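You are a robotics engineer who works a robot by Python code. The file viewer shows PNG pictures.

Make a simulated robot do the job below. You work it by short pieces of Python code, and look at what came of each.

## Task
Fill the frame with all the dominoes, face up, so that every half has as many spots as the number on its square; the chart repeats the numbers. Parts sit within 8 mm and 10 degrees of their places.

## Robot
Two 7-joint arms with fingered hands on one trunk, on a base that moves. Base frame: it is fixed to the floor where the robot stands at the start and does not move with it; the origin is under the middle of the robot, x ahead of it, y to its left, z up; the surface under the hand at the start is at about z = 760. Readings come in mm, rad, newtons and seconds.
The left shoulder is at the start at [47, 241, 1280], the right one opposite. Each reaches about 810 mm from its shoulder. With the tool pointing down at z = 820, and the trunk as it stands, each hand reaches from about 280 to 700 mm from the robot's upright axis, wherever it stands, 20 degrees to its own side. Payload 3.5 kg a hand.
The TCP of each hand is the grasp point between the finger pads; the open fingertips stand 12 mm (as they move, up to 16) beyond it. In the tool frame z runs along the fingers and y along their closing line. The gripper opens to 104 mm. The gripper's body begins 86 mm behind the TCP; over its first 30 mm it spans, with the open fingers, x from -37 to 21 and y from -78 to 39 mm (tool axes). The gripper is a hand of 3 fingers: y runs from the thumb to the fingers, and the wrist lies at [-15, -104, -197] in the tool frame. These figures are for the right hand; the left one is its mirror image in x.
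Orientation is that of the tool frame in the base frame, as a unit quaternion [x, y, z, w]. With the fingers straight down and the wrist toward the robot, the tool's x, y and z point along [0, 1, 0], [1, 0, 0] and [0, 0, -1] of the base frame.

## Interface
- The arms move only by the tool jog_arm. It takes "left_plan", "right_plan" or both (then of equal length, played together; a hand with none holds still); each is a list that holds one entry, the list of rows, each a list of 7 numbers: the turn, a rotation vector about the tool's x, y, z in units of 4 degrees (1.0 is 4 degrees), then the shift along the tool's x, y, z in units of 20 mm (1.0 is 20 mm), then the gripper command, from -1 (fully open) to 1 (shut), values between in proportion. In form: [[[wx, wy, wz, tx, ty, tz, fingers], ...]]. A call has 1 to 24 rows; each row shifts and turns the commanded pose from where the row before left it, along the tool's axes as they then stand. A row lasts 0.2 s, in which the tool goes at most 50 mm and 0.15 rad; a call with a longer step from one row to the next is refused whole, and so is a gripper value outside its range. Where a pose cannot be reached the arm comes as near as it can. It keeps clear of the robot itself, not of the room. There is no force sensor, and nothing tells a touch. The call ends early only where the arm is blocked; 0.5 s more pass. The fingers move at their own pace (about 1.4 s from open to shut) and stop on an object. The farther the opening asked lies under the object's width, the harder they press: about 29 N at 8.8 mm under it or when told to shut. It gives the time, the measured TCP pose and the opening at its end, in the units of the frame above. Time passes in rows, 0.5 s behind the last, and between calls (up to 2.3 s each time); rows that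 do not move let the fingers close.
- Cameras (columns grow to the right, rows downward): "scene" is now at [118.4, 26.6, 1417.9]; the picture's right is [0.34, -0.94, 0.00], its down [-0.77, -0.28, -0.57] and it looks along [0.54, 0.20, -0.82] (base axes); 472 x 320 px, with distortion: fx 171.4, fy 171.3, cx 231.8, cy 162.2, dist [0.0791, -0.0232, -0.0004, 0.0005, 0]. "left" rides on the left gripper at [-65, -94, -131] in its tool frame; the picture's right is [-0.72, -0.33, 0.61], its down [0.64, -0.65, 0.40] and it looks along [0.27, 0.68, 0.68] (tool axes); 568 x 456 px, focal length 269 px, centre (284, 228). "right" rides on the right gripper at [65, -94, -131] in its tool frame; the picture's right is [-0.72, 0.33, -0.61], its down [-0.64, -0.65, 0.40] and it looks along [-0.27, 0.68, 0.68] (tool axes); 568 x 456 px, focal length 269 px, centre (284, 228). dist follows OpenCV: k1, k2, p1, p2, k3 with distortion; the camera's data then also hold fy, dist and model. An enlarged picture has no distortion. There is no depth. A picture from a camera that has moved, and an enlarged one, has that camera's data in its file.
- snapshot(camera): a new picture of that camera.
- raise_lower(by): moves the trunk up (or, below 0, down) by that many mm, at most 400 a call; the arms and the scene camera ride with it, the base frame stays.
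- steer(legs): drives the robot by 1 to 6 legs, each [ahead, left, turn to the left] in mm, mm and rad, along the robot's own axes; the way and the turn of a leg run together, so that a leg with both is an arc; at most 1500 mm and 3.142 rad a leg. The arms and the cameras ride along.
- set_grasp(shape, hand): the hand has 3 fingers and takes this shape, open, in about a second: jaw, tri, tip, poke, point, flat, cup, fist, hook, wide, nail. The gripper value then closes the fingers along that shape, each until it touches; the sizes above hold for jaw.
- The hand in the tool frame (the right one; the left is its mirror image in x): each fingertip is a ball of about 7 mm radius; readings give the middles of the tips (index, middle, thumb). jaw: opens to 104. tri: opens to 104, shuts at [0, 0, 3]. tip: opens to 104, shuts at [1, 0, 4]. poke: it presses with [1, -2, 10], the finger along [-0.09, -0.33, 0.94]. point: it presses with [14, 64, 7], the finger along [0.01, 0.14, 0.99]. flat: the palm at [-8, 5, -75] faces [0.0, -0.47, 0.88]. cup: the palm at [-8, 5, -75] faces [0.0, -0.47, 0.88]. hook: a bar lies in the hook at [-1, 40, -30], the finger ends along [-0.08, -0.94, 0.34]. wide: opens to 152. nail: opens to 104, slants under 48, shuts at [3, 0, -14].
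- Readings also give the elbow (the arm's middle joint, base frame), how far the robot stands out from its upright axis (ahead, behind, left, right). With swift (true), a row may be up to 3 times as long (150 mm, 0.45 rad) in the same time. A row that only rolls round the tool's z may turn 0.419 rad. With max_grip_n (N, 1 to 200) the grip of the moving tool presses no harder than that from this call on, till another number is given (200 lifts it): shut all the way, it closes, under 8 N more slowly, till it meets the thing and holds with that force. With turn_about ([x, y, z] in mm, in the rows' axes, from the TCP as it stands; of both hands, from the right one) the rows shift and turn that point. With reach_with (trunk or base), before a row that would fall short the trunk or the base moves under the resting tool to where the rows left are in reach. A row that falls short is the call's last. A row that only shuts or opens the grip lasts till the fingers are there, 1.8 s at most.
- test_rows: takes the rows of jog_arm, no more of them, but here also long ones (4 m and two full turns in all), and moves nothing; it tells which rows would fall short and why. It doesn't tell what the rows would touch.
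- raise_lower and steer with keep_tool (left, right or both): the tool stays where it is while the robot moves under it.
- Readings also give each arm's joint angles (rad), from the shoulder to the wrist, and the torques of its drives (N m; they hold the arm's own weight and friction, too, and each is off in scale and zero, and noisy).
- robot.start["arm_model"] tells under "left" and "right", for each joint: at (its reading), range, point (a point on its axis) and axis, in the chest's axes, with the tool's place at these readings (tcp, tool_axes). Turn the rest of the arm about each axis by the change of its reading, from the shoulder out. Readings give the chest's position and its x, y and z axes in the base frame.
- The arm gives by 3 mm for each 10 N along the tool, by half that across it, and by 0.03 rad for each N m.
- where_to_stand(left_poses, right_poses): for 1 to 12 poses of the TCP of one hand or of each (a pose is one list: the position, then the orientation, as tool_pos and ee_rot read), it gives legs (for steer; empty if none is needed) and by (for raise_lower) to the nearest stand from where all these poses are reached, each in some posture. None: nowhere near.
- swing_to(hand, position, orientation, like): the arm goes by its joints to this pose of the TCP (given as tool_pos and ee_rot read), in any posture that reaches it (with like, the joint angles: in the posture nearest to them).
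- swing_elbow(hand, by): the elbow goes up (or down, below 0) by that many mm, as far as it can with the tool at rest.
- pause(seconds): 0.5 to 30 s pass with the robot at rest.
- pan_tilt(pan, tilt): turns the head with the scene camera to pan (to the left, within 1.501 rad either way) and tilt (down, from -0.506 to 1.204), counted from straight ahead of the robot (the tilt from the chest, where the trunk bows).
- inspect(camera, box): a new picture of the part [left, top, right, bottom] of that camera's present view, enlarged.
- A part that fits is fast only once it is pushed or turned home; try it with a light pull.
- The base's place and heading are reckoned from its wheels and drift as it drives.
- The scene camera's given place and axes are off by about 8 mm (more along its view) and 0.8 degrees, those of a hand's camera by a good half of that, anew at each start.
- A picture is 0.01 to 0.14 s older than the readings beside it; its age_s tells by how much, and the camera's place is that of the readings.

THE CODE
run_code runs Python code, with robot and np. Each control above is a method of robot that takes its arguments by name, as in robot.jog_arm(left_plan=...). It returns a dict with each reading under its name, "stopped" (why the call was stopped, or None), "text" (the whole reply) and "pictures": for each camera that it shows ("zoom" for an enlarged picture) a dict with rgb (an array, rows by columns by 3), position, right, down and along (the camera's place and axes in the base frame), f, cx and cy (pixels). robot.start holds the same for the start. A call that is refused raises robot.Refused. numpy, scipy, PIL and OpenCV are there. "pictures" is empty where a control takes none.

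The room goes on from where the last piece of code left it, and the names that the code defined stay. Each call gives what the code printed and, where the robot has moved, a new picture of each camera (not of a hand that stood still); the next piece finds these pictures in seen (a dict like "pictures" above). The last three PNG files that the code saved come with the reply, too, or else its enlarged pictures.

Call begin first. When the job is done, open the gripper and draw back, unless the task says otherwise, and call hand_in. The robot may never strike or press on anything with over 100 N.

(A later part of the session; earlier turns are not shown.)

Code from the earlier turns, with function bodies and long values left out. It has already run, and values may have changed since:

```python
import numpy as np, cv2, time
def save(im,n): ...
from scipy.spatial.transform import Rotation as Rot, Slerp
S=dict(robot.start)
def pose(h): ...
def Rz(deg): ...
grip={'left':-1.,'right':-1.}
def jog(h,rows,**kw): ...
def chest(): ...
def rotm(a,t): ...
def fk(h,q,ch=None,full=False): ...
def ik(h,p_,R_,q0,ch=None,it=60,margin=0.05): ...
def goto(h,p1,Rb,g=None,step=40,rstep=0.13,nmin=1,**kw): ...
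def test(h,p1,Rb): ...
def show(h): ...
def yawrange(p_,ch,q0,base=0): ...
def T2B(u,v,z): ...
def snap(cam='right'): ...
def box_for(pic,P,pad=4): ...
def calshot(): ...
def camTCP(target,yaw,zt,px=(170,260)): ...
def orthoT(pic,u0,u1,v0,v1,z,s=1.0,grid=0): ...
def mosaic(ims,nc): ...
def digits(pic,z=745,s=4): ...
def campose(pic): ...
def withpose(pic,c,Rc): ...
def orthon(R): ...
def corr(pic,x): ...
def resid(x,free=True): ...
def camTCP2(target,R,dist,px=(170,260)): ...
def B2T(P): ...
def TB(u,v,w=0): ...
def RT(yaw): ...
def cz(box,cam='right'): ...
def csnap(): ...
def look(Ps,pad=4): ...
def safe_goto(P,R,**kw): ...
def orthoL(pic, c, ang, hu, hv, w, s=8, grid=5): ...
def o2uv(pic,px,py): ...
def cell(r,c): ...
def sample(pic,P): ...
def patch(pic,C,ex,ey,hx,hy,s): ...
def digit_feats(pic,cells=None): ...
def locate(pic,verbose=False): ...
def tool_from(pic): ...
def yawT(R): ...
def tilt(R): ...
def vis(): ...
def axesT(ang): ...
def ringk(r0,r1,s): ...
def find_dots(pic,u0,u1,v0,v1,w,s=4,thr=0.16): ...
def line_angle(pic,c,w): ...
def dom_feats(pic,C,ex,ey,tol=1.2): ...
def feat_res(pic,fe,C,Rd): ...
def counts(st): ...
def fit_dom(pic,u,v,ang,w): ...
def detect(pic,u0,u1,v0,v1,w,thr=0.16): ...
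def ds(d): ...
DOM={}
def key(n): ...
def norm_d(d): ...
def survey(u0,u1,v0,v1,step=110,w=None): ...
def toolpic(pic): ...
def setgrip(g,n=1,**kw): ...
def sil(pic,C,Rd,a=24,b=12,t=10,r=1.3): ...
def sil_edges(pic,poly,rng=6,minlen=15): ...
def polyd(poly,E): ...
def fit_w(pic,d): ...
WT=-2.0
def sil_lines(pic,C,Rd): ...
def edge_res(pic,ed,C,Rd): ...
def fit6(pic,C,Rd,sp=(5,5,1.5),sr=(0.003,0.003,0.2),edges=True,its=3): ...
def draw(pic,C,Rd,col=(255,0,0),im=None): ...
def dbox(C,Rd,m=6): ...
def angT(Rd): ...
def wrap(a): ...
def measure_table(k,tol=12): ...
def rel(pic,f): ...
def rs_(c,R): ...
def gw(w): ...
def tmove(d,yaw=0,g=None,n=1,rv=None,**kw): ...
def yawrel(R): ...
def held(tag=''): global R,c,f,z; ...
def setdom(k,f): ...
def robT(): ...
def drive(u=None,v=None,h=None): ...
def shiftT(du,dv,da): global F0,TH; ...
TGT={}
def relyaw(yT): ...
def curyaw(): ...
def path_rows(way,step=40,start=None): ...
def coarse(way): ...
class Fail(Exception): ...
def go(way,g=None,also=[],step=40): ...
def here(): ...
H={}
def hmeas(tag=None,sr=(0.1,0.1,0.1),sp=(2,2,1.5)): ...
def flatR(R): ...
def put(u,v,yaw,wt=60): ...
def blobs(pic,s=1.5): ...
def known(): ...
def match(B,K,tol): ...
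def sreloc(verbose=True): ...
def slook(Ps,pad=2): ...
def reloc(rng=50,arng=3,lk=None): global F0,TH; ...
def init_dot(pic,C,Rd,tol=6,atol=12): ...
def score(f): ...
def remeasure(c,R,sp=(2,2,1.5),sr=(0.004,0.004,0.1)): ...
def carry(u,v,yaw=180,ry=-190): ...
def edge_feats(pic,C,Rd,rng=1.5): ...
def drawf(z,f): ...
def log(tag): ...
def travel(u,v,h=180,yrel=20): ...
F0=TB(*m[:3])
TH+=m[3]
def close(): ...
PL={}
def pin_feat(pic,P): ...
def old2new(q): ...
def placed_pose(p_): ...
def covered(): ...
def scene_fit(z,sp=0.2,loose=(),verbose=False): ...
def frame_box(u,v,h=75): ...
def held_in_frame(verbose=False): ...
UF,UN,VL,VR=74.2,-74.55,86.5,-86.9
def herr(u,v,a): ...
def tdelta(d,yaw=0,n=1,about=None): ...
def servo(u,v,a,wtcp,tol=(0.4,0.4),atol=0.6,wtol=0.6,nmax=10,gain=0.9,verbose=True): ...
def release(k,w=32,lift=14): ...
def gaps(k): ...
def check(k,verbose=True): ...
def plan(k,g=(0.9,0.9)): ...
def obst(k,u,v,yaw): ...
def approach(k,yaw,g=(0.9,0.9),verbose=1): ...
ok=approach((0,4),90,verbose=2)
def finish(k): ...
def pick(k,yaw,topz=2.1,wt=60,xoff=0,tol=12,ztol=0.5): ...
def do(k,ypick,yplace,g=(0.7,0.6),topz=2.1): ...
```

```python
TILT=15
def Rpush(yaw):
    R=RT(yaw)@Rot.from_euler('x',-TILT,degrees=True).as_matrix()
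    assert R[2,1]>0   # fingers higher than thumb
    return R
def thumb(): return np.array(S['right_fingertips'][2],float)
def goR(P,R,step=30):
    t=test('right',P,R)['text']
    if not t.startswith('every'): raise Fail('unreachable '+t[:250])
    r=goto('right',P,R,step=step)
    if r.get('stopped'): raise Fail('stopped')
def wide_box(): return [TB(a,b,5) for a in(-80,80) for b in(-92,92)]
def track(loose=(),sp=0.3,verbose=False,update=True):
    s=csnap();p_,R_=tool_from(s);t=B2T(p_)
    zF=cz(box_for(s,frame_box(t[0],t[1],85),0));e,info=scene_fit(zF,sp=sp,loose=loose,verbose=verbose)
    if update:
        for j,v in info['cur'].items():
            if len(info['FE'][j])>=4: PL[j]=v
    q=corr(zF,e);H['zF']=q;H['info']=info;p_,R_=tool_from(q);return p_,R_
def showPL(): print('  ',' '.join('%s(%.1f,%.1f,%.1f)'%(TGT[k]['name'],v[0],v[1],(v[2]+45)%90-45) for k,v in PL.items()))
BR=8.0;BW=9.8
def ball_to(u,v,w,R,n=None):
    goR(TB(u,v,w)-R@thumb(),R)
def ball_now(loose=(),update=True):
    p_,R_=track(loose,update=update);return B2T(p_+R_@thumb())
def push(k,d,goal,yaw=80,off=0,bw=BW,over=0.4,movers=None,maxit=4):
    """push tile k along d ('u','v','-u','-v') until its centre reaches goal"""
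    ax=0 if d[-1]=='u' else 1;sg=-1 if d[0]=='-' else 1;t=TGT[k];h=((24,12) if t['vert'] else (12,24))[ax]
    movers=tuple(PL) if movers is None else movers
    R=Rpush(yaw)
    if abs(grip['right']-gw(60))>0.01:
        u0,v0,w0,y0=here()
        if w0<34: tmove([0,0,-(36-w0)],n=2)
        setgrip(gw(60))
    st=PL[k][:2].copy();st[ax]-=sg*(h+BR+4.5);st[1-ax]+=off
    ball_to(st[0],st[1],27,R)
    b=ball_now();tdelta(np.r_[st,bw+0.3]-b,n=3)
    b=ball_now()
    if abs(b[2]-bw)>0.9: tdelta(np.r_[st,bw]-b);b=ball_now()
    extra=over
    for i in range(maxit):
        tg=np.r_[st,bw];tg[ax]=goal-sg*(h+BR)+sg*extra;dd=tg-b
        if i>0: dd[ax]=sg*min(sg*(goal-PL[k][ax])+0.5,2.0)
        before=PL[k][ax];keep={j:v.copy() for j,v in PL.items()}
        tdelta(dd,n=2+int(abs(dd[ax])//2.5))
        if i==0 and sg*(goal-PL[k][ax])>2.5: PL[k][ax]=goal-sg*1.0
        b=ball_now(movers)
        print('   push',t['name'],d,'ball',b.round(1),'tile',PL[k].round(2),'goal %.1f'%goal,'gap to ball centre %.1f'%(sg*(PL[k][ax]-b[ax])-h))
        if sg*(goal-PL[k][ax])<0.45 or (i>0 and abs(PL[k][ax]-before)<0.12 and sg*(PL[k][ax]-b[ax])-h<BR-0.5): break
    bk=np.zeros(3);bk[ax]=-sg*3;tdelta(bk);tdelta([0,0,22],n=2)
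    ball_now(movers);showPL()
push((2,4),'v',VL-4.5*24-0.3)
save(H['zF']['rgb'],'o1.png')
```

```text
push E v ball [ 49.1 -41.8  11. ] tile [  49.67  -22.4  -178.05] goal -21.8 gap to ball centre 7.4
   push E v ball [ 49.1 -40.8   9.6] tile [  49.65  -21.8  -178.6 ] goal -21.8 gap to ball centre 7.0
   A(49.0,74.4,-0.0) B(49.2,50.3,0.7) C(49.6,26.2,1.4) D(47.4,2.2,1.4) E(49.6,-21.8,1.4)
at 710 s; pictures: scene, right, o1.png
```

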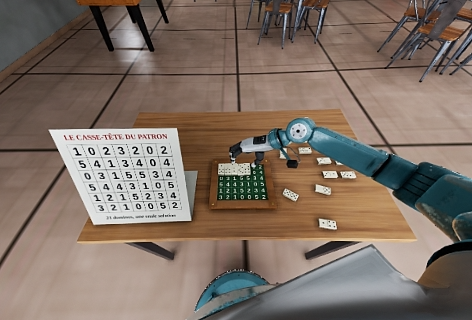

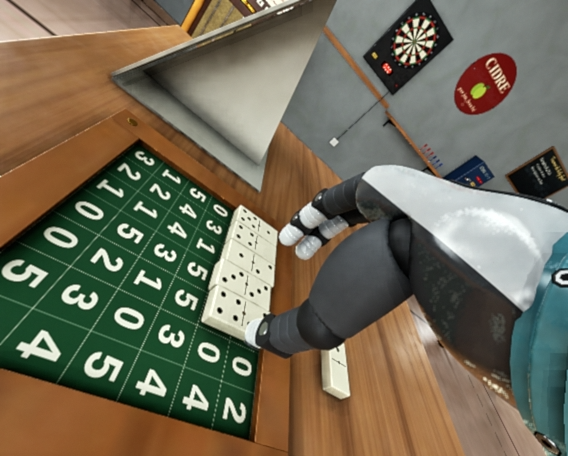

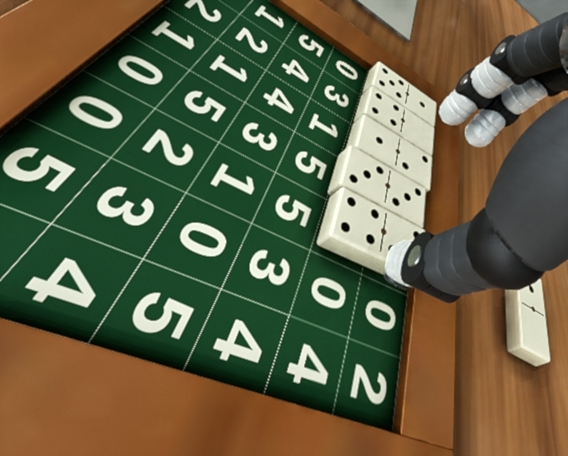

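```python
BR=7.3
def level(w=55):
    u0,v0,w0,y0=here();goR(TB(u0,v0,max(w0,w)),RT(y0))
level()
do((0,2),0,0)
showPL()
do((0,5),162,90)
showPL()
```

```text
pick (0, 2) (2, 0) 7 71 [ 202.  -383.2   -1.2] rel [12.24 11.23 32.08] yaw 0.22 tilt [ 0.07 -0.13]
  lifted (1, z was 1.7) 3 46 0.34 [ 202.6 -380.4   22.4] -91.9 rel [ 1.01 -1.68  2.23] yaw -1.90 tilt [1.4  1.34] w 18.8
place F (0, 2) target 61.5 -60.6 slack 124.8 4.6 obstacle 4.3
   servo 1 err [-0.04  0.92] ang -0.19 tcp w 25.3 bottom 11.7 tilt [-0.3  1.7] in hand [ 1.1 -1.7  2.5] 3 45 OK
   servo 3 err [0.37 0.09] ang -0.42 tcp w 15.7 bottom 2.1 tilt [-1.2  0.3] in hand [ 0.9 -1.8  2.7] 3 32 OK
  F at [ 60.67 -60.51 -89.35] | 6dof [ 60.63 -60.68  11.03] -89.36 tilt [ 0.2 -0. ] 7 70 (2, 0) | extent [ 72.9  48.4 -36.4 -84.6]
  moved on release [-0.34  0.18  0.23]
   A(49.0,74.4,-0.0) B(49.2,50.3,0.7) C(49.7,26.2,1.5) D(47.5,2.1,1.3) E(49.6,-21.8,1.3) F(60.7,-60.5,0.6)
pick (0, 5) (5, 0) 10 71 [ -32.2 -279.6   -2.4] rel [-0.14 13.   31.95] yaw -0.14 tilt [-0.1  -0.04]
  lifted (3, z was 2.4) 8 28 0.19 [ -31.4 -278.9   22. ] -108.0 rel [ 1.15 -0.3   1.7 ] yaw -0.41 tilt [-0.15  1.96] w 19.4
place I (0, 5) target 0.3 73.9 slack 51.6 149.4 obstacle 4.3
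   servo 5 err [-0.05  0.6 ] ang -0.04 tcp w 25.5 bottom 13.0 tilt [0.5 0.3] in hand [ 0.9 -0.7  1.5] 8 44 OK
   servo 1 err [-0.27  0.25] ang -0.06 tcp w 16.4 bottom 3.8 tilt [0.5 0.4] in hand [ 0.8 -0.6  1.6] 8 44 OK
  I at [   0.86   72.96 -179.94] | 6dof [ 1.19 73.1  10.72] 179.97 tilt [-0.1  0.2] 10 78 (5, 0) | extent [ 24.9 -23.1  85.   60.9]
  moved on release [ 0.23 -0.73 -0.  ]
   A(49.0,74.4,-0.0) B(49.2,50.3,0.7) C(49.8,26.2,1.3) D(47.6,2.1,1.3) E(49.7,-21.9,1.3) F(60.7,-60.5,0.6) I(0.9,73.0,0.1)
at 749 s; pictures: scene, right, o1.png
```

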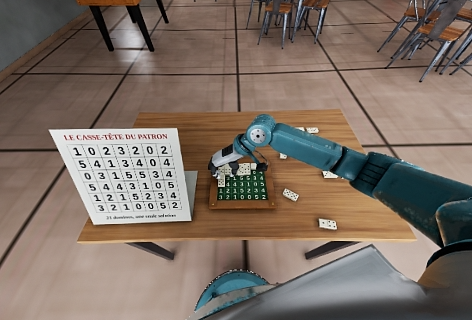

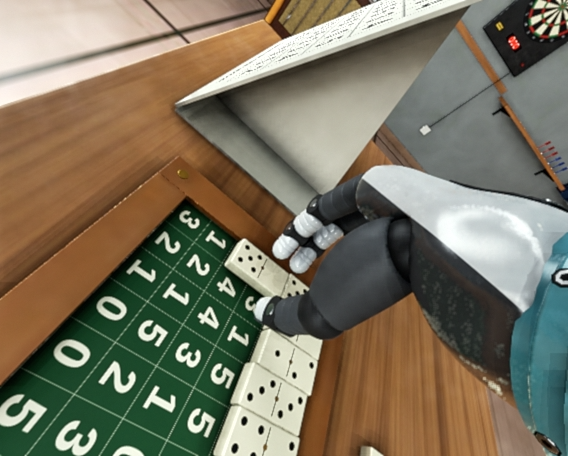

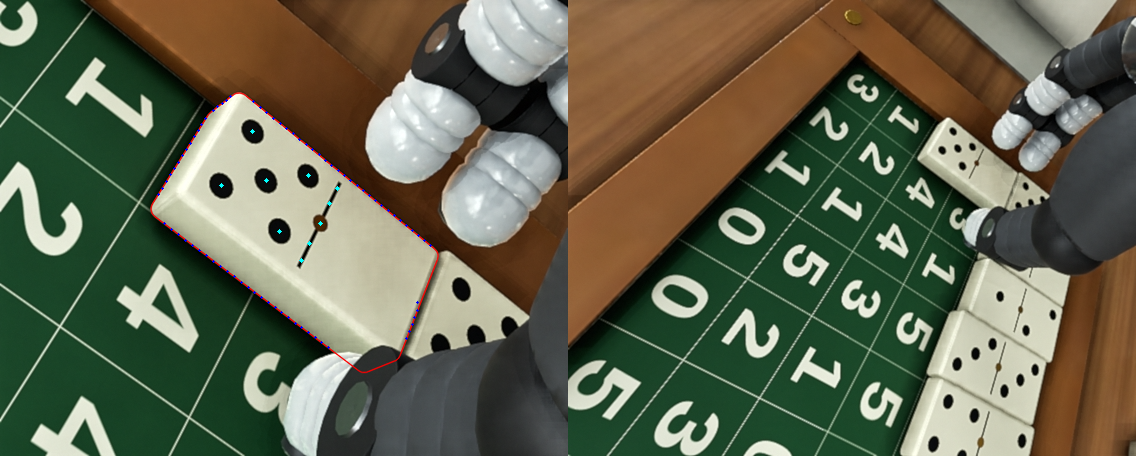

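```python
def plan(k,g=(0.9,0.9)):
    t=TGT[k];hu,hv=(24,12) if t['vert'] else (12,24)
    far,near,left,right=UF,UN,VL,VR;diag=[]
    for j in PL:
        if j==k: continue
        tj=TGT[j];ju,jv=(24,12) if tj['vert'] else (12,24);e=gaps(j)
        ov=abs(tj['v']-t['v'])<hv+jv-5;ou=abs(tj['u']-t['u'])<hu+ju-5
        if ov:
            if tj['u']>t['u']: far=min(far,e[1])
            else: near=max(near,e[0])
        elif ou:
            if tj['v']>t['v']: left=min(left,e[3])
            else: right=max(right,e[2])
        else: diag.append((j,e))
    for it in range(2):
        su,sv=far-near-2*hu,left-right-2*hv
        gu=su/2 if su<12 else g[0];gv=sv/2 if sv<12 else g[1];u,v=far-gu-hu,left-gv-hv
        for j,e in diag:
            pu=min(u+hu-e[1],e[0]-(u-hu));pv=min(v+hv-e[3],e[2]-(v-hv))
            if pu>-0.3 and pv>-0.3:
                if pu<pv:
                    if TGT[j]['u']>t['u']: far=min(far,e[1])
                    else: near=max(near,e[0])
                else:
                    if TGT[j]['v']>t['v']: left=min(left,e[3])
                    else: right=max(right,e[2])
    return u,v,su,sv
def do(k,ypick,yplace,g=(1.0,1.0),topz=2.1):
    u,v,su,sv=plan(k,g)
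    if min(su,sv)<2.2: raise Fail('little slack %.1f %.1f'%(su,sv))
    pick(k,ypick,topz=topz,xoff=1.0)
    ok=approach(k,yplace,g)
    if not ok:
        save(np.hstack([drawf(H['z'],H['f']),H['zF']['rgb']]),'o1.png');raise Fail('servo did not settle')
    finish(k);showPL()
level(45)
push((3,3),'u',UF-24-0.4,yaw=60)
level()
do((3,4),0,90)
do((1,4),170,90)
```

```text
push D u ball [18.8  1.3 10.9] tile [47.6   2.08  1.28] goal 49.8 gap to ball centre 4.8
   push D u ball [20.4  3.   8.9] tile [47.6   2.08  1.28] goal 49.8 gap to ball centre 3.2
   A(49.2,74.7,0.1) B(49.4,50.7,0.0) C(49.8,26.7,0.0) D(47.6,2.1,1.3) E(49.8,-22.0,1.4) F(60.7,-60.5,0.6) I(0.8,72.9,-0.1)
pick (3, 4) (4, 3) 12 65 [ 259.6 -322.4   -2.1] rel [ 4.88  9.15 35.  ] yaw 0.36 tilt [0.13 0.25]
  lifted (2, z was 2.3) 7 45 0.19 [ 257.5 -322.9   21.4] 94.6 rel [-0.09 -1.6   2.44] yaw -2.25 tilt [-1.2  -0.34] w 20.7
place J (3, 4) target 0.4 47.9 slack 51.9 123.8 obstacle 11.0
   servo 2 err [-0.4  -0.46] ang -0.27 tcp w 26.0 bottom 12.6 tilt [ 1.3 -0.5] in hand [-0.  -1.6  2.4] 7 28 OK
   servo 3 err [-0.47  0.26] ang 0.43 tcp w 22.6 bottom 9.1 tilt [0.3 0.1] in hand [ 0.3 -1.5  2.5] 7 32 OK
  J at [ -0.95  46.1  185.52] | 6dof [-0.66 46.14 10.86] -174.55 tilt [-0.2  0.2] 12 81 (4, 3) | extent [ 24.1 -26.   60.4  31.8]
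  moved on release [-1.82 -1.51  5.95]
   A(49.2,74.7,0.1) B(49.4,50.7,0.0) C(49.8,26.7,0.0) D(47.6,2.1,1.3) E(49.7,-22.0,1.4) F(60.7,-60.5,0.6) I(0.9,73.4,0.9) J(-1.0,46.1,5.5)
pick (1, 4) (4, 1) 10 71 [-146.9 -256.7   -1.4] rel [-2.76 10.03 30.97] yaw -0.04 tilt [0.11 0.29]
  lifted (0, z was 2.3) 7 45 0.25 [-147.2 -254.4   22.1] -98.1 rel [ 0.24 -1.95  2.49] yaw -1.46 tilt [0.55 0.97] w 18.9
place K (1, 4) target -1.7 18.8 slack 49.9 94.7 obstacle 11.0
   servo 1 err [ 0.18 -0.37] ang -0.24 tcp w 26.0 bottom 12.8 tilt [ 1.1 -0.5] in hand [ 0.  -2.3  2.2] 7 29 OK
   servo 2 err [ 0.18 -0.1 ] ang -0.19 tcp w 22.6 bottom 9.4 tilt [ 1.2 -0.5] in hand [ 0.  -2.3  2.2] 7 35 OK
  K at [  -2.64   22.22 -174.99] | 6dof [-2.32 22.32 10.76] -175.16 tilt [-0.3  0.3] 10 57 (4, 1) | extent [ 22.3 -27.6  36.3   8.2]
  moved on release [-0.92  3.32  4.81]
   A(49.2,74.7,0.1) B(49.4,50.7,0.0) C(49.8,26.7,0.0) D(47.6,2.1,1.3) E(49.7,-21.9,1.4) F(60.7,-60.6,0.7) I(0.8,73.4,1.2) J(-1.0,46.5,5.1) K(-2.6,22.2,5.0)
at 792 s; pictures: scene, right, o1.png
```

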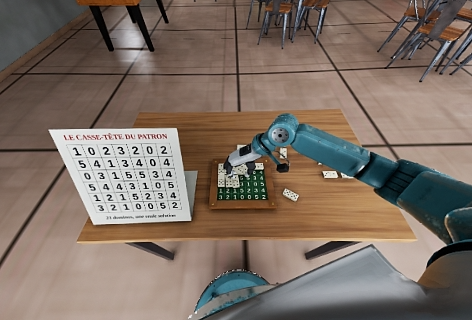

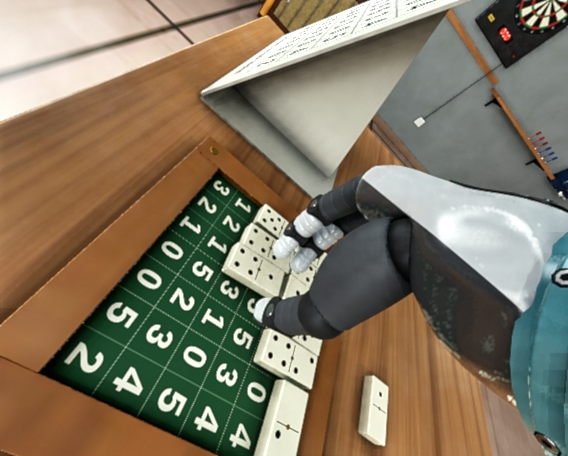

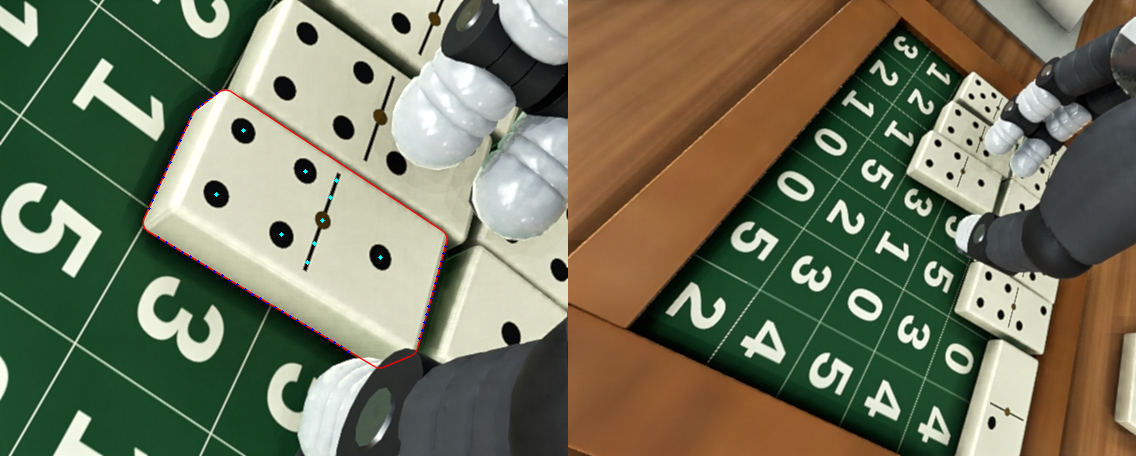

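```python
def overview(fn='o1.png',pos=(105,-10,85,70)):
    global F0,TH
    u0,v0,w0,y0=here()
    if np.abs(tilt(pose('right')[1])).max()>3: level(45)
    go(([(u0,v0,55,y0)] if w0<45 else [])+[pos])
    zF=look([TB(a,b,5) for a in(-88,88) for b in(-100,100)],0)
    for it in range(2):
        e,info=scene_fit(zF,loose=tuple(PL),verbose=it==1)
        for j,v in info['cur'].items(): PL[j]=v
    q=corr(zF,e);H['zF']=q;showPL()
    im=orthoT(q,-100,100,-112,112,F0[2]+11,4)
    for k in PL:
        c=np.array([[i*24,j*12] for i,j in((1,1),(1,-1),(-1,-1),(-1,1))])@Rz(PL[k][2])[:2,:2].T+PL[k][:2]
        cv2.polylines(im,[np.round(np.c_[(112-c[:,1])*4,(100-c[:,0])*4]*8).astype(np.int32)],True,(255,0,0),1,cv2.LINE_AA,3)
    save(im,fn)
overview()
```

```text
fit digits 15 pins 1 {'A': 4, 'B': 4, 'C': 6, 'D': 11, 'E': 11, 'F': 7, 'I': 5, 'J': 11, 'K': 10} rms 1.04 [ 1.0015  1.1623 -0.5104 -0.0016  0.0014 -0.0016]
   A(49.1,74.7,0.3) B(49.3,50.7,0.0) C(49.8,26.9,0.2) D(50.3,2.8,0.1) E(49.7,-21.8,1.5) F(60.7,-60.5,0.8) I(0.8,73.5,1.1) J(-1.0,46.5,5.1) K(-2.6,22.3,5.0)
at 793 s; pictures: scene, right, o1.png
```

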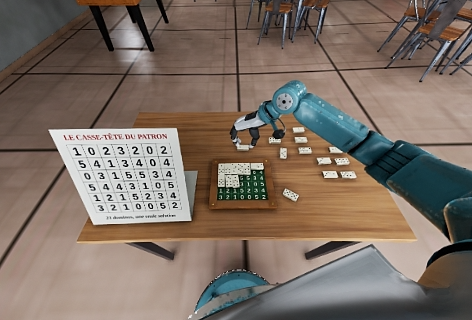

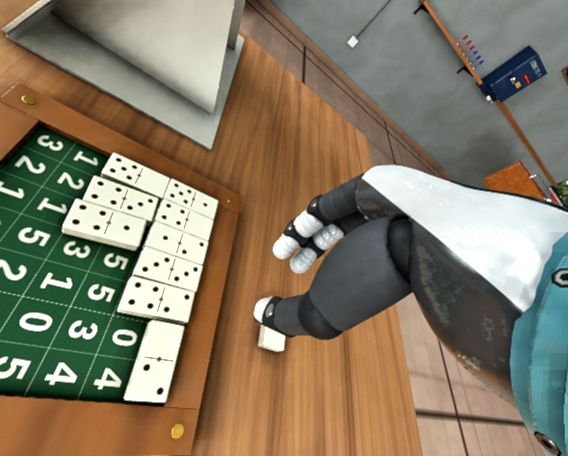

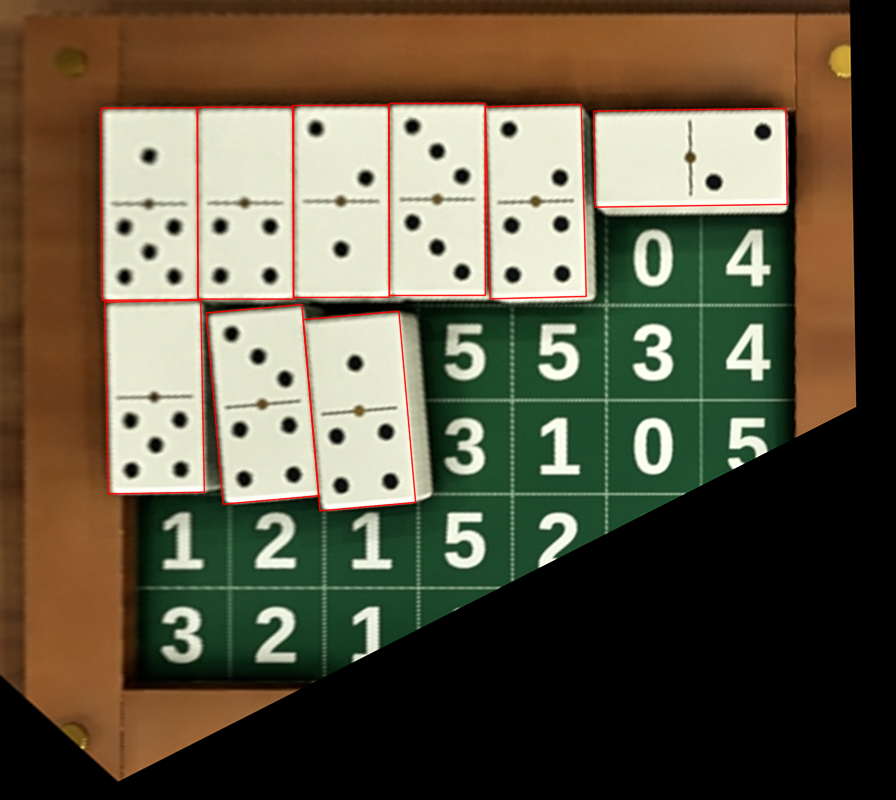

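```python
def push(k,d,goal,yaw=80,off=0,bw=BW,over=0.3,maxit=4,back=4.5):
    ax=0 if d[-1]=='u' else 1;sg=-1 if d[0]=='-' else 1;t=TGT[k];h=((24,12) if t['vert'] else (12,24))[ax]
    R=Rpush(yaw);movers=tuple(PL)
    u0,v0,w0,y0=here()
    if abs(grip['right']-gw(60))>0.01:
        if w0<34: tmove([0,0,-(36-w0)],n=2)
        setgrip(gw(60))
    st=PL[k][:2].copy();st[ax]-=sg*(h+BR+back+0.4*abs((PL[k][2]+45)%90-45)*(off!=0));st[1-ax]+=off
    ball_to(st[0],st[1],28,R)
    b=ball_now(update=False)
    if np.hypot(*(st-b[:2]))>1.5: tdelta(np.r_[st,24]-b,n=2);b=ball_now(update=False)
    tdelta(np.r_[st,bw+0.3]-b,n=3);b=ball_now(update=False)
    if abs(b[2]-bw)>1.2: tdelta(np.r_[st,bw]-b);b=ball_now(update=False)
    tg=np.r_[st,bw];tg[ax]=goal-sg*(h+BR)+sg*over
    for i in range(maxit):
        dd=tg-b
        if i>0: dd[ax]=sg*min(abs(dd[ax]),1.2)
        tdelta(dd,n=1+int(abs(dd[ax])//2.5))
        if i==0: PL[k][ax]=goal-sg*0.4 if sg*(goal-PL[k][ax])>0.4 else PL[k][ax]
        b=ball_now(movers)
        if sg*(tg[ax]-b[ax])<0.55: break
    print('   push',t['name'],d,i,'ball',b.round(1),'aim %.1f'%tg[ax],'tile',PL[k].round(1),'seen' if len(H['info']['FE'].get(k,[]))>=4 else 'unseen')
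    bk=np.zeros(3);bk[ax]=-sg*2.5;tdelta(bk);tdelta([0,0,20],n=2)
    ball_now(movers)
push((1,4),'v',26.5)
push((1,4),'u',2.1,yaw=60)
push((3,4),'u',2.1,yaw=60)
push((0,5),'u',2.1,yaw=60)
overview()
```

```text
push K v 1 ball [-2.5  8.   9.7] aim 7.5 tile [  -1.6   27.  -179.3] seen
   push K u 0 ball [-28.5  27.3   9.1] aim -28.9 tile [   1.7   26.7 -180. ] unseen
   push J u 0 ball [-29.   51.4  11.2] aim -28.9 tile [  1.7  50.7 180.1] unseen
   push I u 1 ball [-28.6  73.9   9.7] aim -28.9 tile [   1.7   74.6 -179.9] unseen
   fit digits 15 pins 1 {'A': 4, 'B': 4, 'C': 6, 'D': 10, 'E': 11, 'F': 6, 'I': 5, 'J': 10, 'K': 10} rms 0.88 [ 0.0529  1.0598 -0.7518 -0.      0.0004 -0.0028]
   A(50.2,74.7,0.2) B(50.0,50.3,0.0) C(50.2,26.8,0.2) D(50.3,2.8,0.1) E(49.7,-21.9,1.5) F(60.7,-60.5,0.7) I(2.2,74.6,0.1) J(2.1,50.6,0.1) K(2.2,26.6,0.3)
at 816 s; pictures: scene, right, o1.png
```

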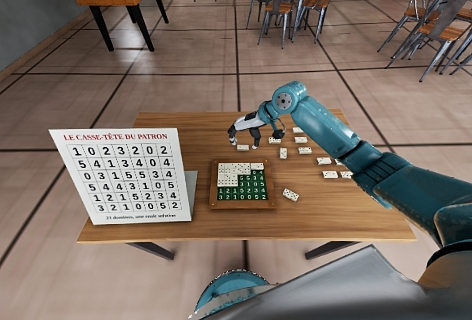

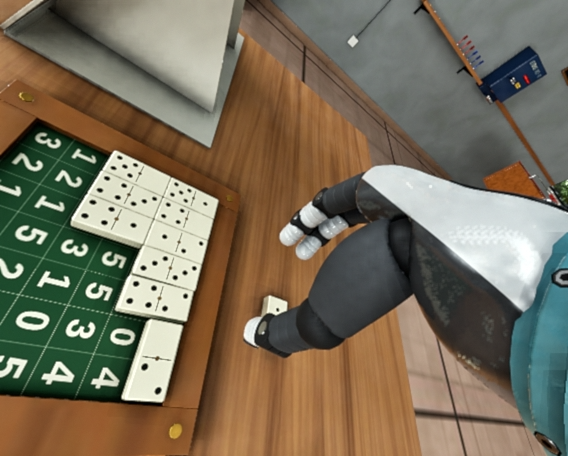

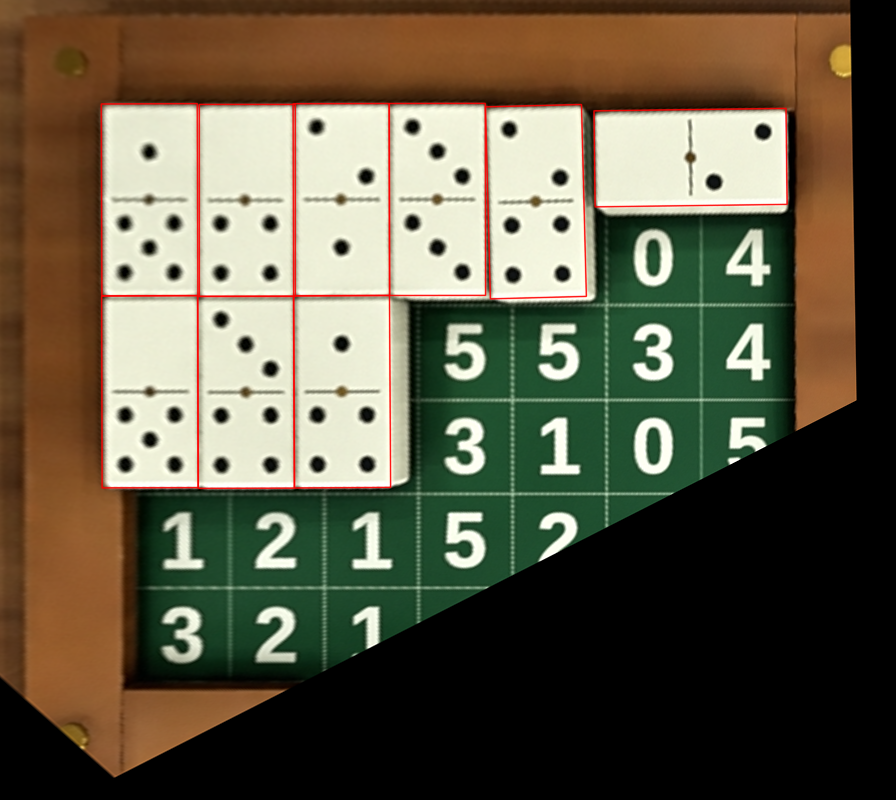

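```python
def ease(n=1.5):
    setgrip(1.0,n=5,max_grip_n=n)
    C,Rd,pt=held_in_frame();print('   eased',C.round(2),round(np.degrees(np.arctan2(Rd[1,0],Rd[0,0])),2),'tilt',np.degrees(Rd[:2,2]).round(1),'in hand',H['c'].round(1),'w',S['right_gripper_width'],S['right_fingertips'])
pick((5,5),-33,topz=2.1,xoff=1.0)
ok=approach((5,5),0,(1.0,1.0));print(ok,S['right_gripper_width'],S['right_fingertips'])
ease(2);ease(1)
save(np.hstack([drawf(H['z'],H['f']),H['zF']['rgb']]),'o2.png')
finish((5,5));showPL()
```

```text
Traceback (most recent call last):
  File "code70", line 4, in <module>
    pick((5,5),-33,topz=2.1,xoff=1.0)
    ~~~~^^^^^^^^^^^^^^^^^^^^^^^^^^^^^
  File "code64", line 5, in pick
    go(way,g=gw(37),also=[(d['u'],d['v'],-3,yaw)])
    ~~^^^^^^^^^^^^^^^^^^^^^^^^^^^^^^^^^^^^^^^^^^^^
  File "code41", line 31, in go
    if not t.startswith('every'): raise Fail('unreachable %s: %s'%(np.round(way[-1]),t[:300]))
                                  ^^^^^^^^^^^^^^^^^^^^^^^^^^^^^^^^^^^^^^^^^^^^^^^^^^^^^^^^^^^^
Fail: unreachable [ -62. -159.   30.  -33.]: right hand would fall short: row 13, 14 (row 13: joint 4 at its end (1 is at the shoulder); short by 16.0 mm and 0.122 rad; another posture of the arm reaches the last pose; with reach_with the robot looks for a place from which the rows are in reach)
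right fingertips at the last pose, as now bent (
at 816 s; pictures: scene
```

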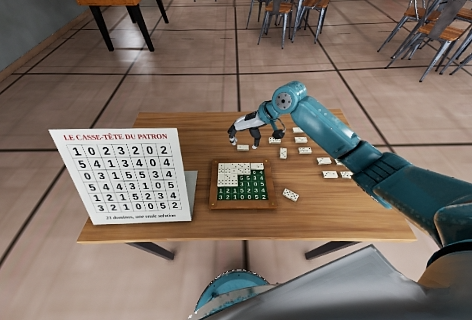

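```python
pick((5,5),147,topz=2.1,xoff=1.0)
ok=approach((5,5),0,(1.0,1.0));print(ok,S['right_gripper_width'],S['right_fingertips'])
ease(2);ease(1)
save(np.hstack([drawf(H['z'],H['f']),H['zF']['rgb']]),'o2.png')
finish((5,5));showPL()
```

```text
pick (5, 5) (5, 5) 14 77 [ -51.3 -166.1   -3.2] rel [-0.17 12.66 34.68] yaw -0.16 tilt [ 0.12 -0.13]
  lifted (3, z was 2.5) 9 30 0.23 [ -52.2 -166.1   22.4] 56.1 rel [ 1.41 -0.52  2.43] yaw 0.96 tilt [1.   0.44] w 19.3
place L (5, 5) target 12.4 -10.5 slack 76.0 53.4 obstacle 11.0
   servo 1 err [-0.16  0.56] ang 0.22 tcp w 25.8 bottom 12.0 tilt [0.4 0.1] in hand [ 1.3 -0.6  2.8] 9 38 OK
   servo 5 err [0.02 0.08] ang 0.28 tcp w 22.9 bottom 9.1 tilt [-0.2  0.8] in hand [ 1.2 -0.7  2.8] 9 38 OK
True 19.0 [[8.6, 16.3, 3.6], [-9.1, 15.7, 4.2], [0.1, -17.8, 2.7]]
   eased [ 12.02 -10.78  19.98] -89.66 tilt [-1.1  1.6] in hand [ 1.1 -0.9  2.9] w 19.4 [[8.6, 16.3, 3.6], [-9.0, 17.2, 4.7], [0.0, -18.7, 3.1]]
   eased [ 12.22 -10.72  19.6 ] -88.87 tilt [-0.5  0.8] in hand [ 1.1 -0.7  3.3] w 18.1 [[8.6, 16.3, 3.6], [-9.0, 17.2, 4.7], [-0.2, -20.0, 4.8]]
  L at [ 11.22 -12.75 -91.84] | 6dof [ 11.41 -13.05  10.78] -91.91 tilt [0.3 0.1] 14 64 (5, 5) | extent [ 24.   -1.5  11.6 -37.1]
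  moved on release [-0.99 -2.03 -2.97]
   A(50.2,74.7,0.2) B(50.2,50.6,0.1) C(50.3,26.6,-0.0) D(50.3,2.6,0.0) E(49.7,-21.9,1.5) F(60.7,-60.5,0.7) I(2.3,74.5,0.1) J(2.1,50.5,0.1) K(2.2,26.5,0.2) L(11.2,-12.8,-1.8)
at 839 s; pictures: scene, right, o2.png, o1.png
```

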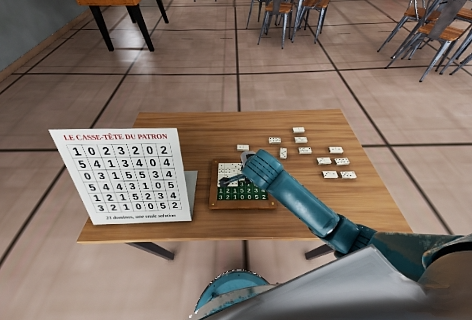

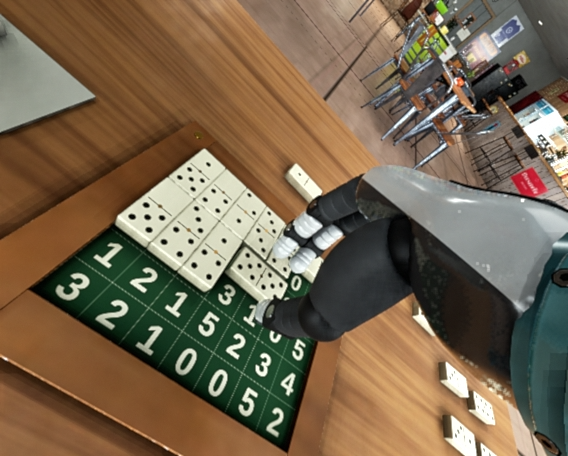

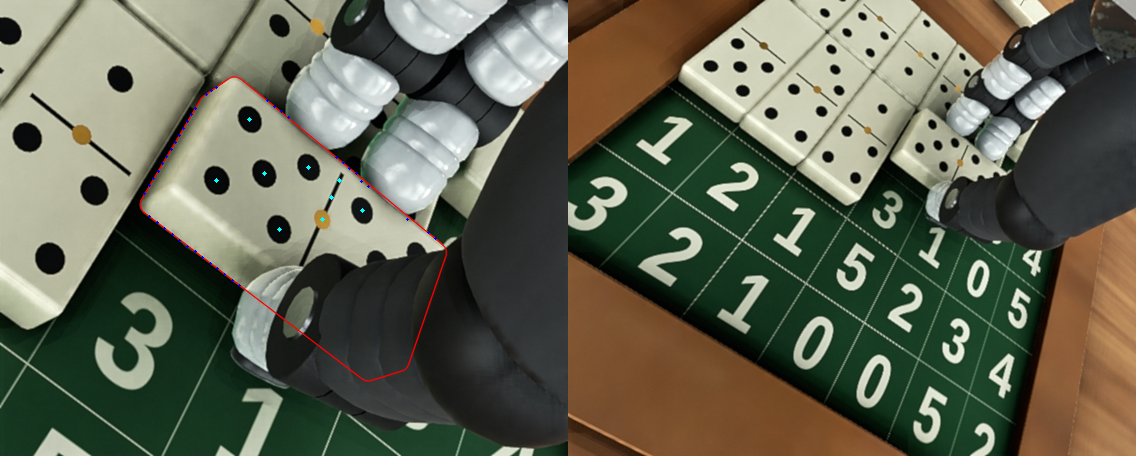

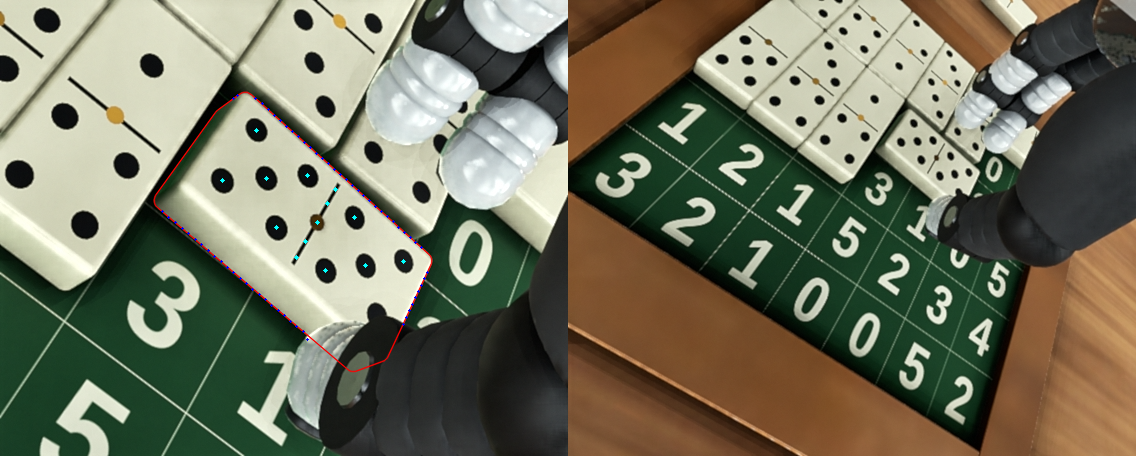

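```python
do((0,3),0,90)
level(45)
push((5,5),'u',14.1,yaw=50)
push((0,3),'v',-45.5,yaw=90)
push((0,3),'u',26.1,yaw=60)
overview()
```

```text
pick (0, 3) (3, 0) 7 82 [  90.2 -322.    -2.7] rel [ 5.66 10.9  31.89] yaw -0.37 tilt [ 0.43 -0.02]
  lifted (1, z was 2.1) 7 46 0.24 [  88.7 -322.2   23.2] 92.7 rel [ 0.3  -1.17  1.46] yaw 0.54 tilt [1.91 0.85] w 19.5
place G (0, 3) target 23.4 -50.1 slack 75.0 25.8 obstacle 11.0
   servo 3 err [ 0.35 -0.07] ang 0.05 tcp w 25.2 bottom 12.8 tilt [-0.2  2.4] in hand [ 0.2 -1.4  1.4] 6 25 OK
   servo 3 err [-0.11 -0.32] ang -0.10 tcp w 22.1 bottom 9.6 tilt [-0.4  2. ] in hand [ 0.5 -1.5  1.5] 6 32 OK
  G at [  22.72  -50.25 -183.19] | 6dof [ 22.84 -50.33  11.18] 176.78 tilt [-0.2  0.4] 8 76 (3, 0) | extent [ 47.4  -1.9 -36.9 -63.6]
  moved on release [-0.77 -0.63 -3.28]
   A(50.2,74.7,0.2) B(50.2,50.6,0.1) C(50.3,26.6,-0.0) D(50.3,2.6,0.0) E(49.9,-21.8,1.3) F(60.7,-60.5,0.7) I(2.4,74.5,0.1) J(2.2,50.5,0.1) K(2.3,26.6,0.2) L(11.3,-12.6,-1.9) G(22.7,-50.2,-3.2)
   push L u 0 ball [ -5.2 -12.4   9.5] aim -4.9 tile [ 13.7 -12.6 -91.9] unseen
   push G v 0 ball [ 23.8 -64.6  10.5] aim -64.5 tile [  22.2  -45.2 -179.9] seen
   push G u 0 ball [ -3.7 -45.1   9.9] aim -4.9 tile [  25.7  -45.2 -180. ] unseen
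   fit digits 11 pins 1 {'A': 4, 'B': 4, 'C': 6, 'D': 11, 'E': 11, 'F': 6, 'I': 6, 'J': 10, 'K': 10, 'L': 15, 'G': 8} rms 0.78 [ 1.2133  0.5453 -0.0994  0.0018  0.0013 -0.0014]
   A(50.2,74.8,-0.1) B(50.1,50.8,0.1) C(50.2,26.9,0.1) D(50.2,2.8,0.0) E(50.2,-21.2,0.1) F(62.3,-60.6,-0.0) I(2.2,74.8,0.1) J(2.0,50.8,0.1) K(2.2,26.8,0.1) L(13.7,-9.2,0.1) G(26.1,-46.0,0.6)
at 877 s; pictures: scene, right, o1.png
```

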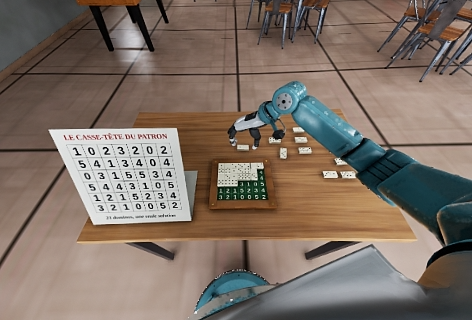

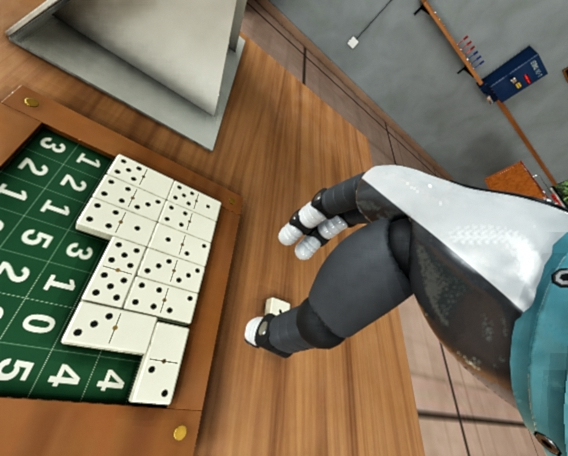

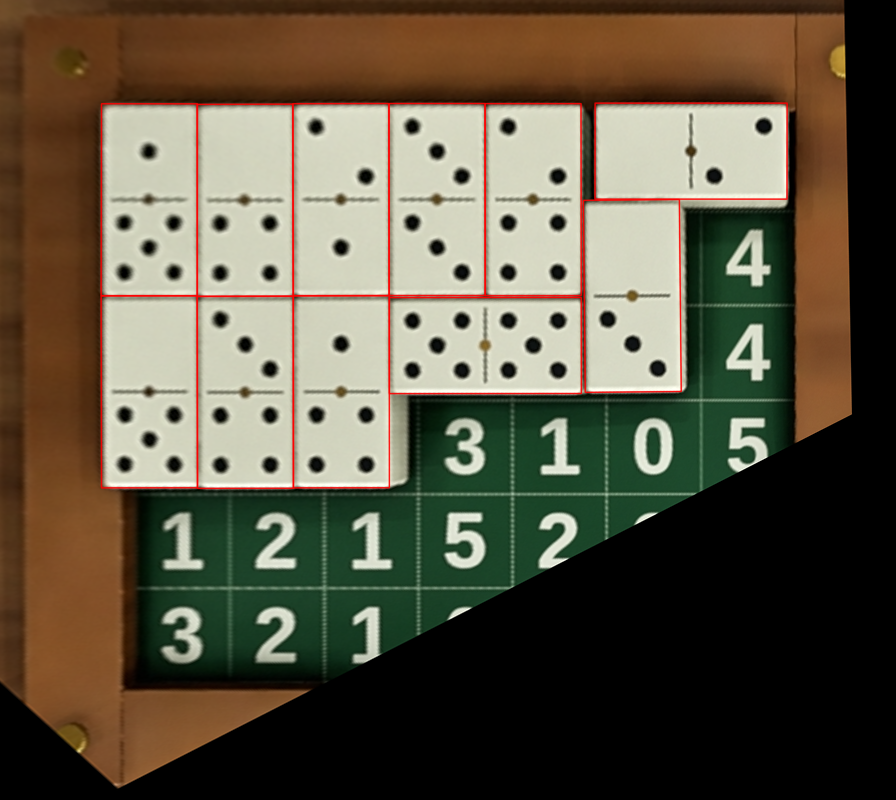

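```python
def approach(k,yaw,g=(0.9,0.9),verbose=1,frac=(0.42,0.38)):
    u,v,su,sv=plan(k,g);a=TGT[k]['a']
    if su<12: u+=su*(0.5-frac[0])
    if sv<12: v+=sv*(0.5-frac[1])
    if k[0]==k[1]:
        cur=angT(RT(yaw)@H['R']);a=a+180*round(wrap(cur-a)/180)
    ho=obst(k,u,v,yaw);print('place',TGT[k]['name'],k,'target %.1f %.1f slack %.1f %.1f obstacle %.1f'%(u,v,su,sv,ho))
    u0,v0,w0,y0=here()
    go(([(u0,v0,55,y0)] if w0<50 else [])+[(u,v,55,yaw),(u,v,36,yaw)],also=[(u,v,14,yaw)])
    hmeas()
    tu=tv=0.55
    servo(u,v,a,23.5+H['c'][2],tol=(tu+0.3,tv+0.3),atol=1.0,wtol=0.9,nmax=6,verbose=verbose)
    wt=max(ho+11.3,11.3+H['c'][2])
    return servo(u,v,a,wt,tol=(tu,tv),atol=0.9,wtol=0.8,nmax=10,verbose=verbose)
def do(k,ypick,yplace,g=(1.0,1.0),topz=2.1):
    u,v,su,sv=plan(k,g)
    if min(su,sv)<2.2: raise Fail('little slack %.1f %.1f'%(su,sv))
    print(plan(k,g))
    pick(k,ypick,topz=topz,xoff=1.0)
    ok=approach(k,yplace,g)
    if not ok:
        save(np.hstack([drawf(H['z'],H['f']),H['zF']['rgb']]),'o1.png');raise Fail('servo did not settle')
    finish(k);showPL()
do((4,4),0,90)
save(np.hstack([H['zc'],H['zF']['rgb']]),'o2.png')
do((1,3),0,90)
```

```text
(np.float64(25.335152938575497), np.float64(-72.5471380997709), np.float64(76.88515293857549), np.float64(4.705723800458188))
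pick (4, 4) (4, 4) 13 74 [  87.2 -386.9   -2.3] rel [ 8.73 14.06 34.07] yaw -0.61 tilt [-0.14  0.1 ]
  lifted (0, z was 1.6) 8 48 0.23 [  84.5 -387.3   20.7] 93.4 rel [ 0.6  -1.4   1.65] yaw 0.66 tilt [0.56 0.45] w 19.1
place H (4, 4) target 25.3 -72.0 slack 76.9 4.7 obstacle 11.0
   servo 2 err [-0.21  0.22] ang 0.09 tcp w 24.6 bottom 12.0 tilt [-0.9 -0.2] in hand [ 0.6 -1.4  1.6] 8 25 OK
   servo 1 err [-0.51  0.2 ] ang 0.07 tcp w 22.6 bottom 9.9 tilt [-0.9 -0.1] in hand [ 0.6 -1.4  1.6] 8 30 OK
  H at [ 22.74 -71.62 180.05] | 6dof [ 22.87 -71.62  11.02] 179.92 tilt [-0.2  0.3] 13 64 (4, 4) | extent [ 46.8  -1.3 -59.6 -83.6]
  moved on release [-3.03  0.57  0.12]
   A(50.2,74.8,-0.1) B(50.1,50.8,0.1) C(50.2,26.9,0.1) D(50.2,2.8,0.0) E(50.2,-21.2,0.1) F(62.3,-60.6,-0.0) I(2.3,74.8,0.0) J(2.1,50.8,-0.1) K(2.2,26.8,0.1) L(13.8,-9.2,-0.0) G(26.2,-45.9,0.5) H(22.7,-71.6,0.1)
(np.float64(-48.14491701305819), 73.5, np.float64(4.810165973883613), 149.4)
pick (1, 3) (3, 1) 9 69 [  28.  -322.6   -1.2] rel [ 6.22 10.38 31.11] yaw -0.00 tilt [-0.05  0.09]
  lifted (1, z was 2.2) 7 46 0.22 [  27.2 -322.9   23.3] 90.3 rel [1.12 0.06 2.21] yaw -0.50 tilt [-0.2   1.91] w 19.1
place P (1, 3) target -47.8 73.5 slack 4.8 149.4 obstacle 4.3
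   servo 4 err [0.79 0.09] ang -0.19 tcp w 26.2 bottom 13.1 tilt [-0.9  0.9] in hand [ 1.  -0.2  2. ] 6 45 OK
   servo 2 err [-0.2   0.15] ang -0.38 tcp w 15.3 bottom 2.5 tilt [-0.1 -1.2] in hand [ 1.1 -0.5  1.9] 6 41 OK
  P at [ -47.75   72.49 -179.82] | 6dof [-47.51  72.56  10.87] -179.89 tilt [-0.1  0.1] 9 79 (3, 1) | extent [-23.7 -71.8  84.6  60.4]
  moved on release [-0.18 -0.74 -0.21]
   A(50.3,74.9,-0.0) B(50.1,50.9,0.1) C(50.3,26.8,0.0) D(50.3,2.8,-0.0) E(50.2,-21.2,0.1) F(62.3,-60.6,-0.0) I(2.3,74.8,0.0) J(2.1,50.8,-0.1) K(2.2,26.8,0.1) L(13.8,-9.2,0.1) G(26.2,-45.9,0.5) H(22.7,-71.6,0.1) P(-47.7,72.5,0.2)
at 912 s; pictures: scene, right, o2.png, o1.png
```

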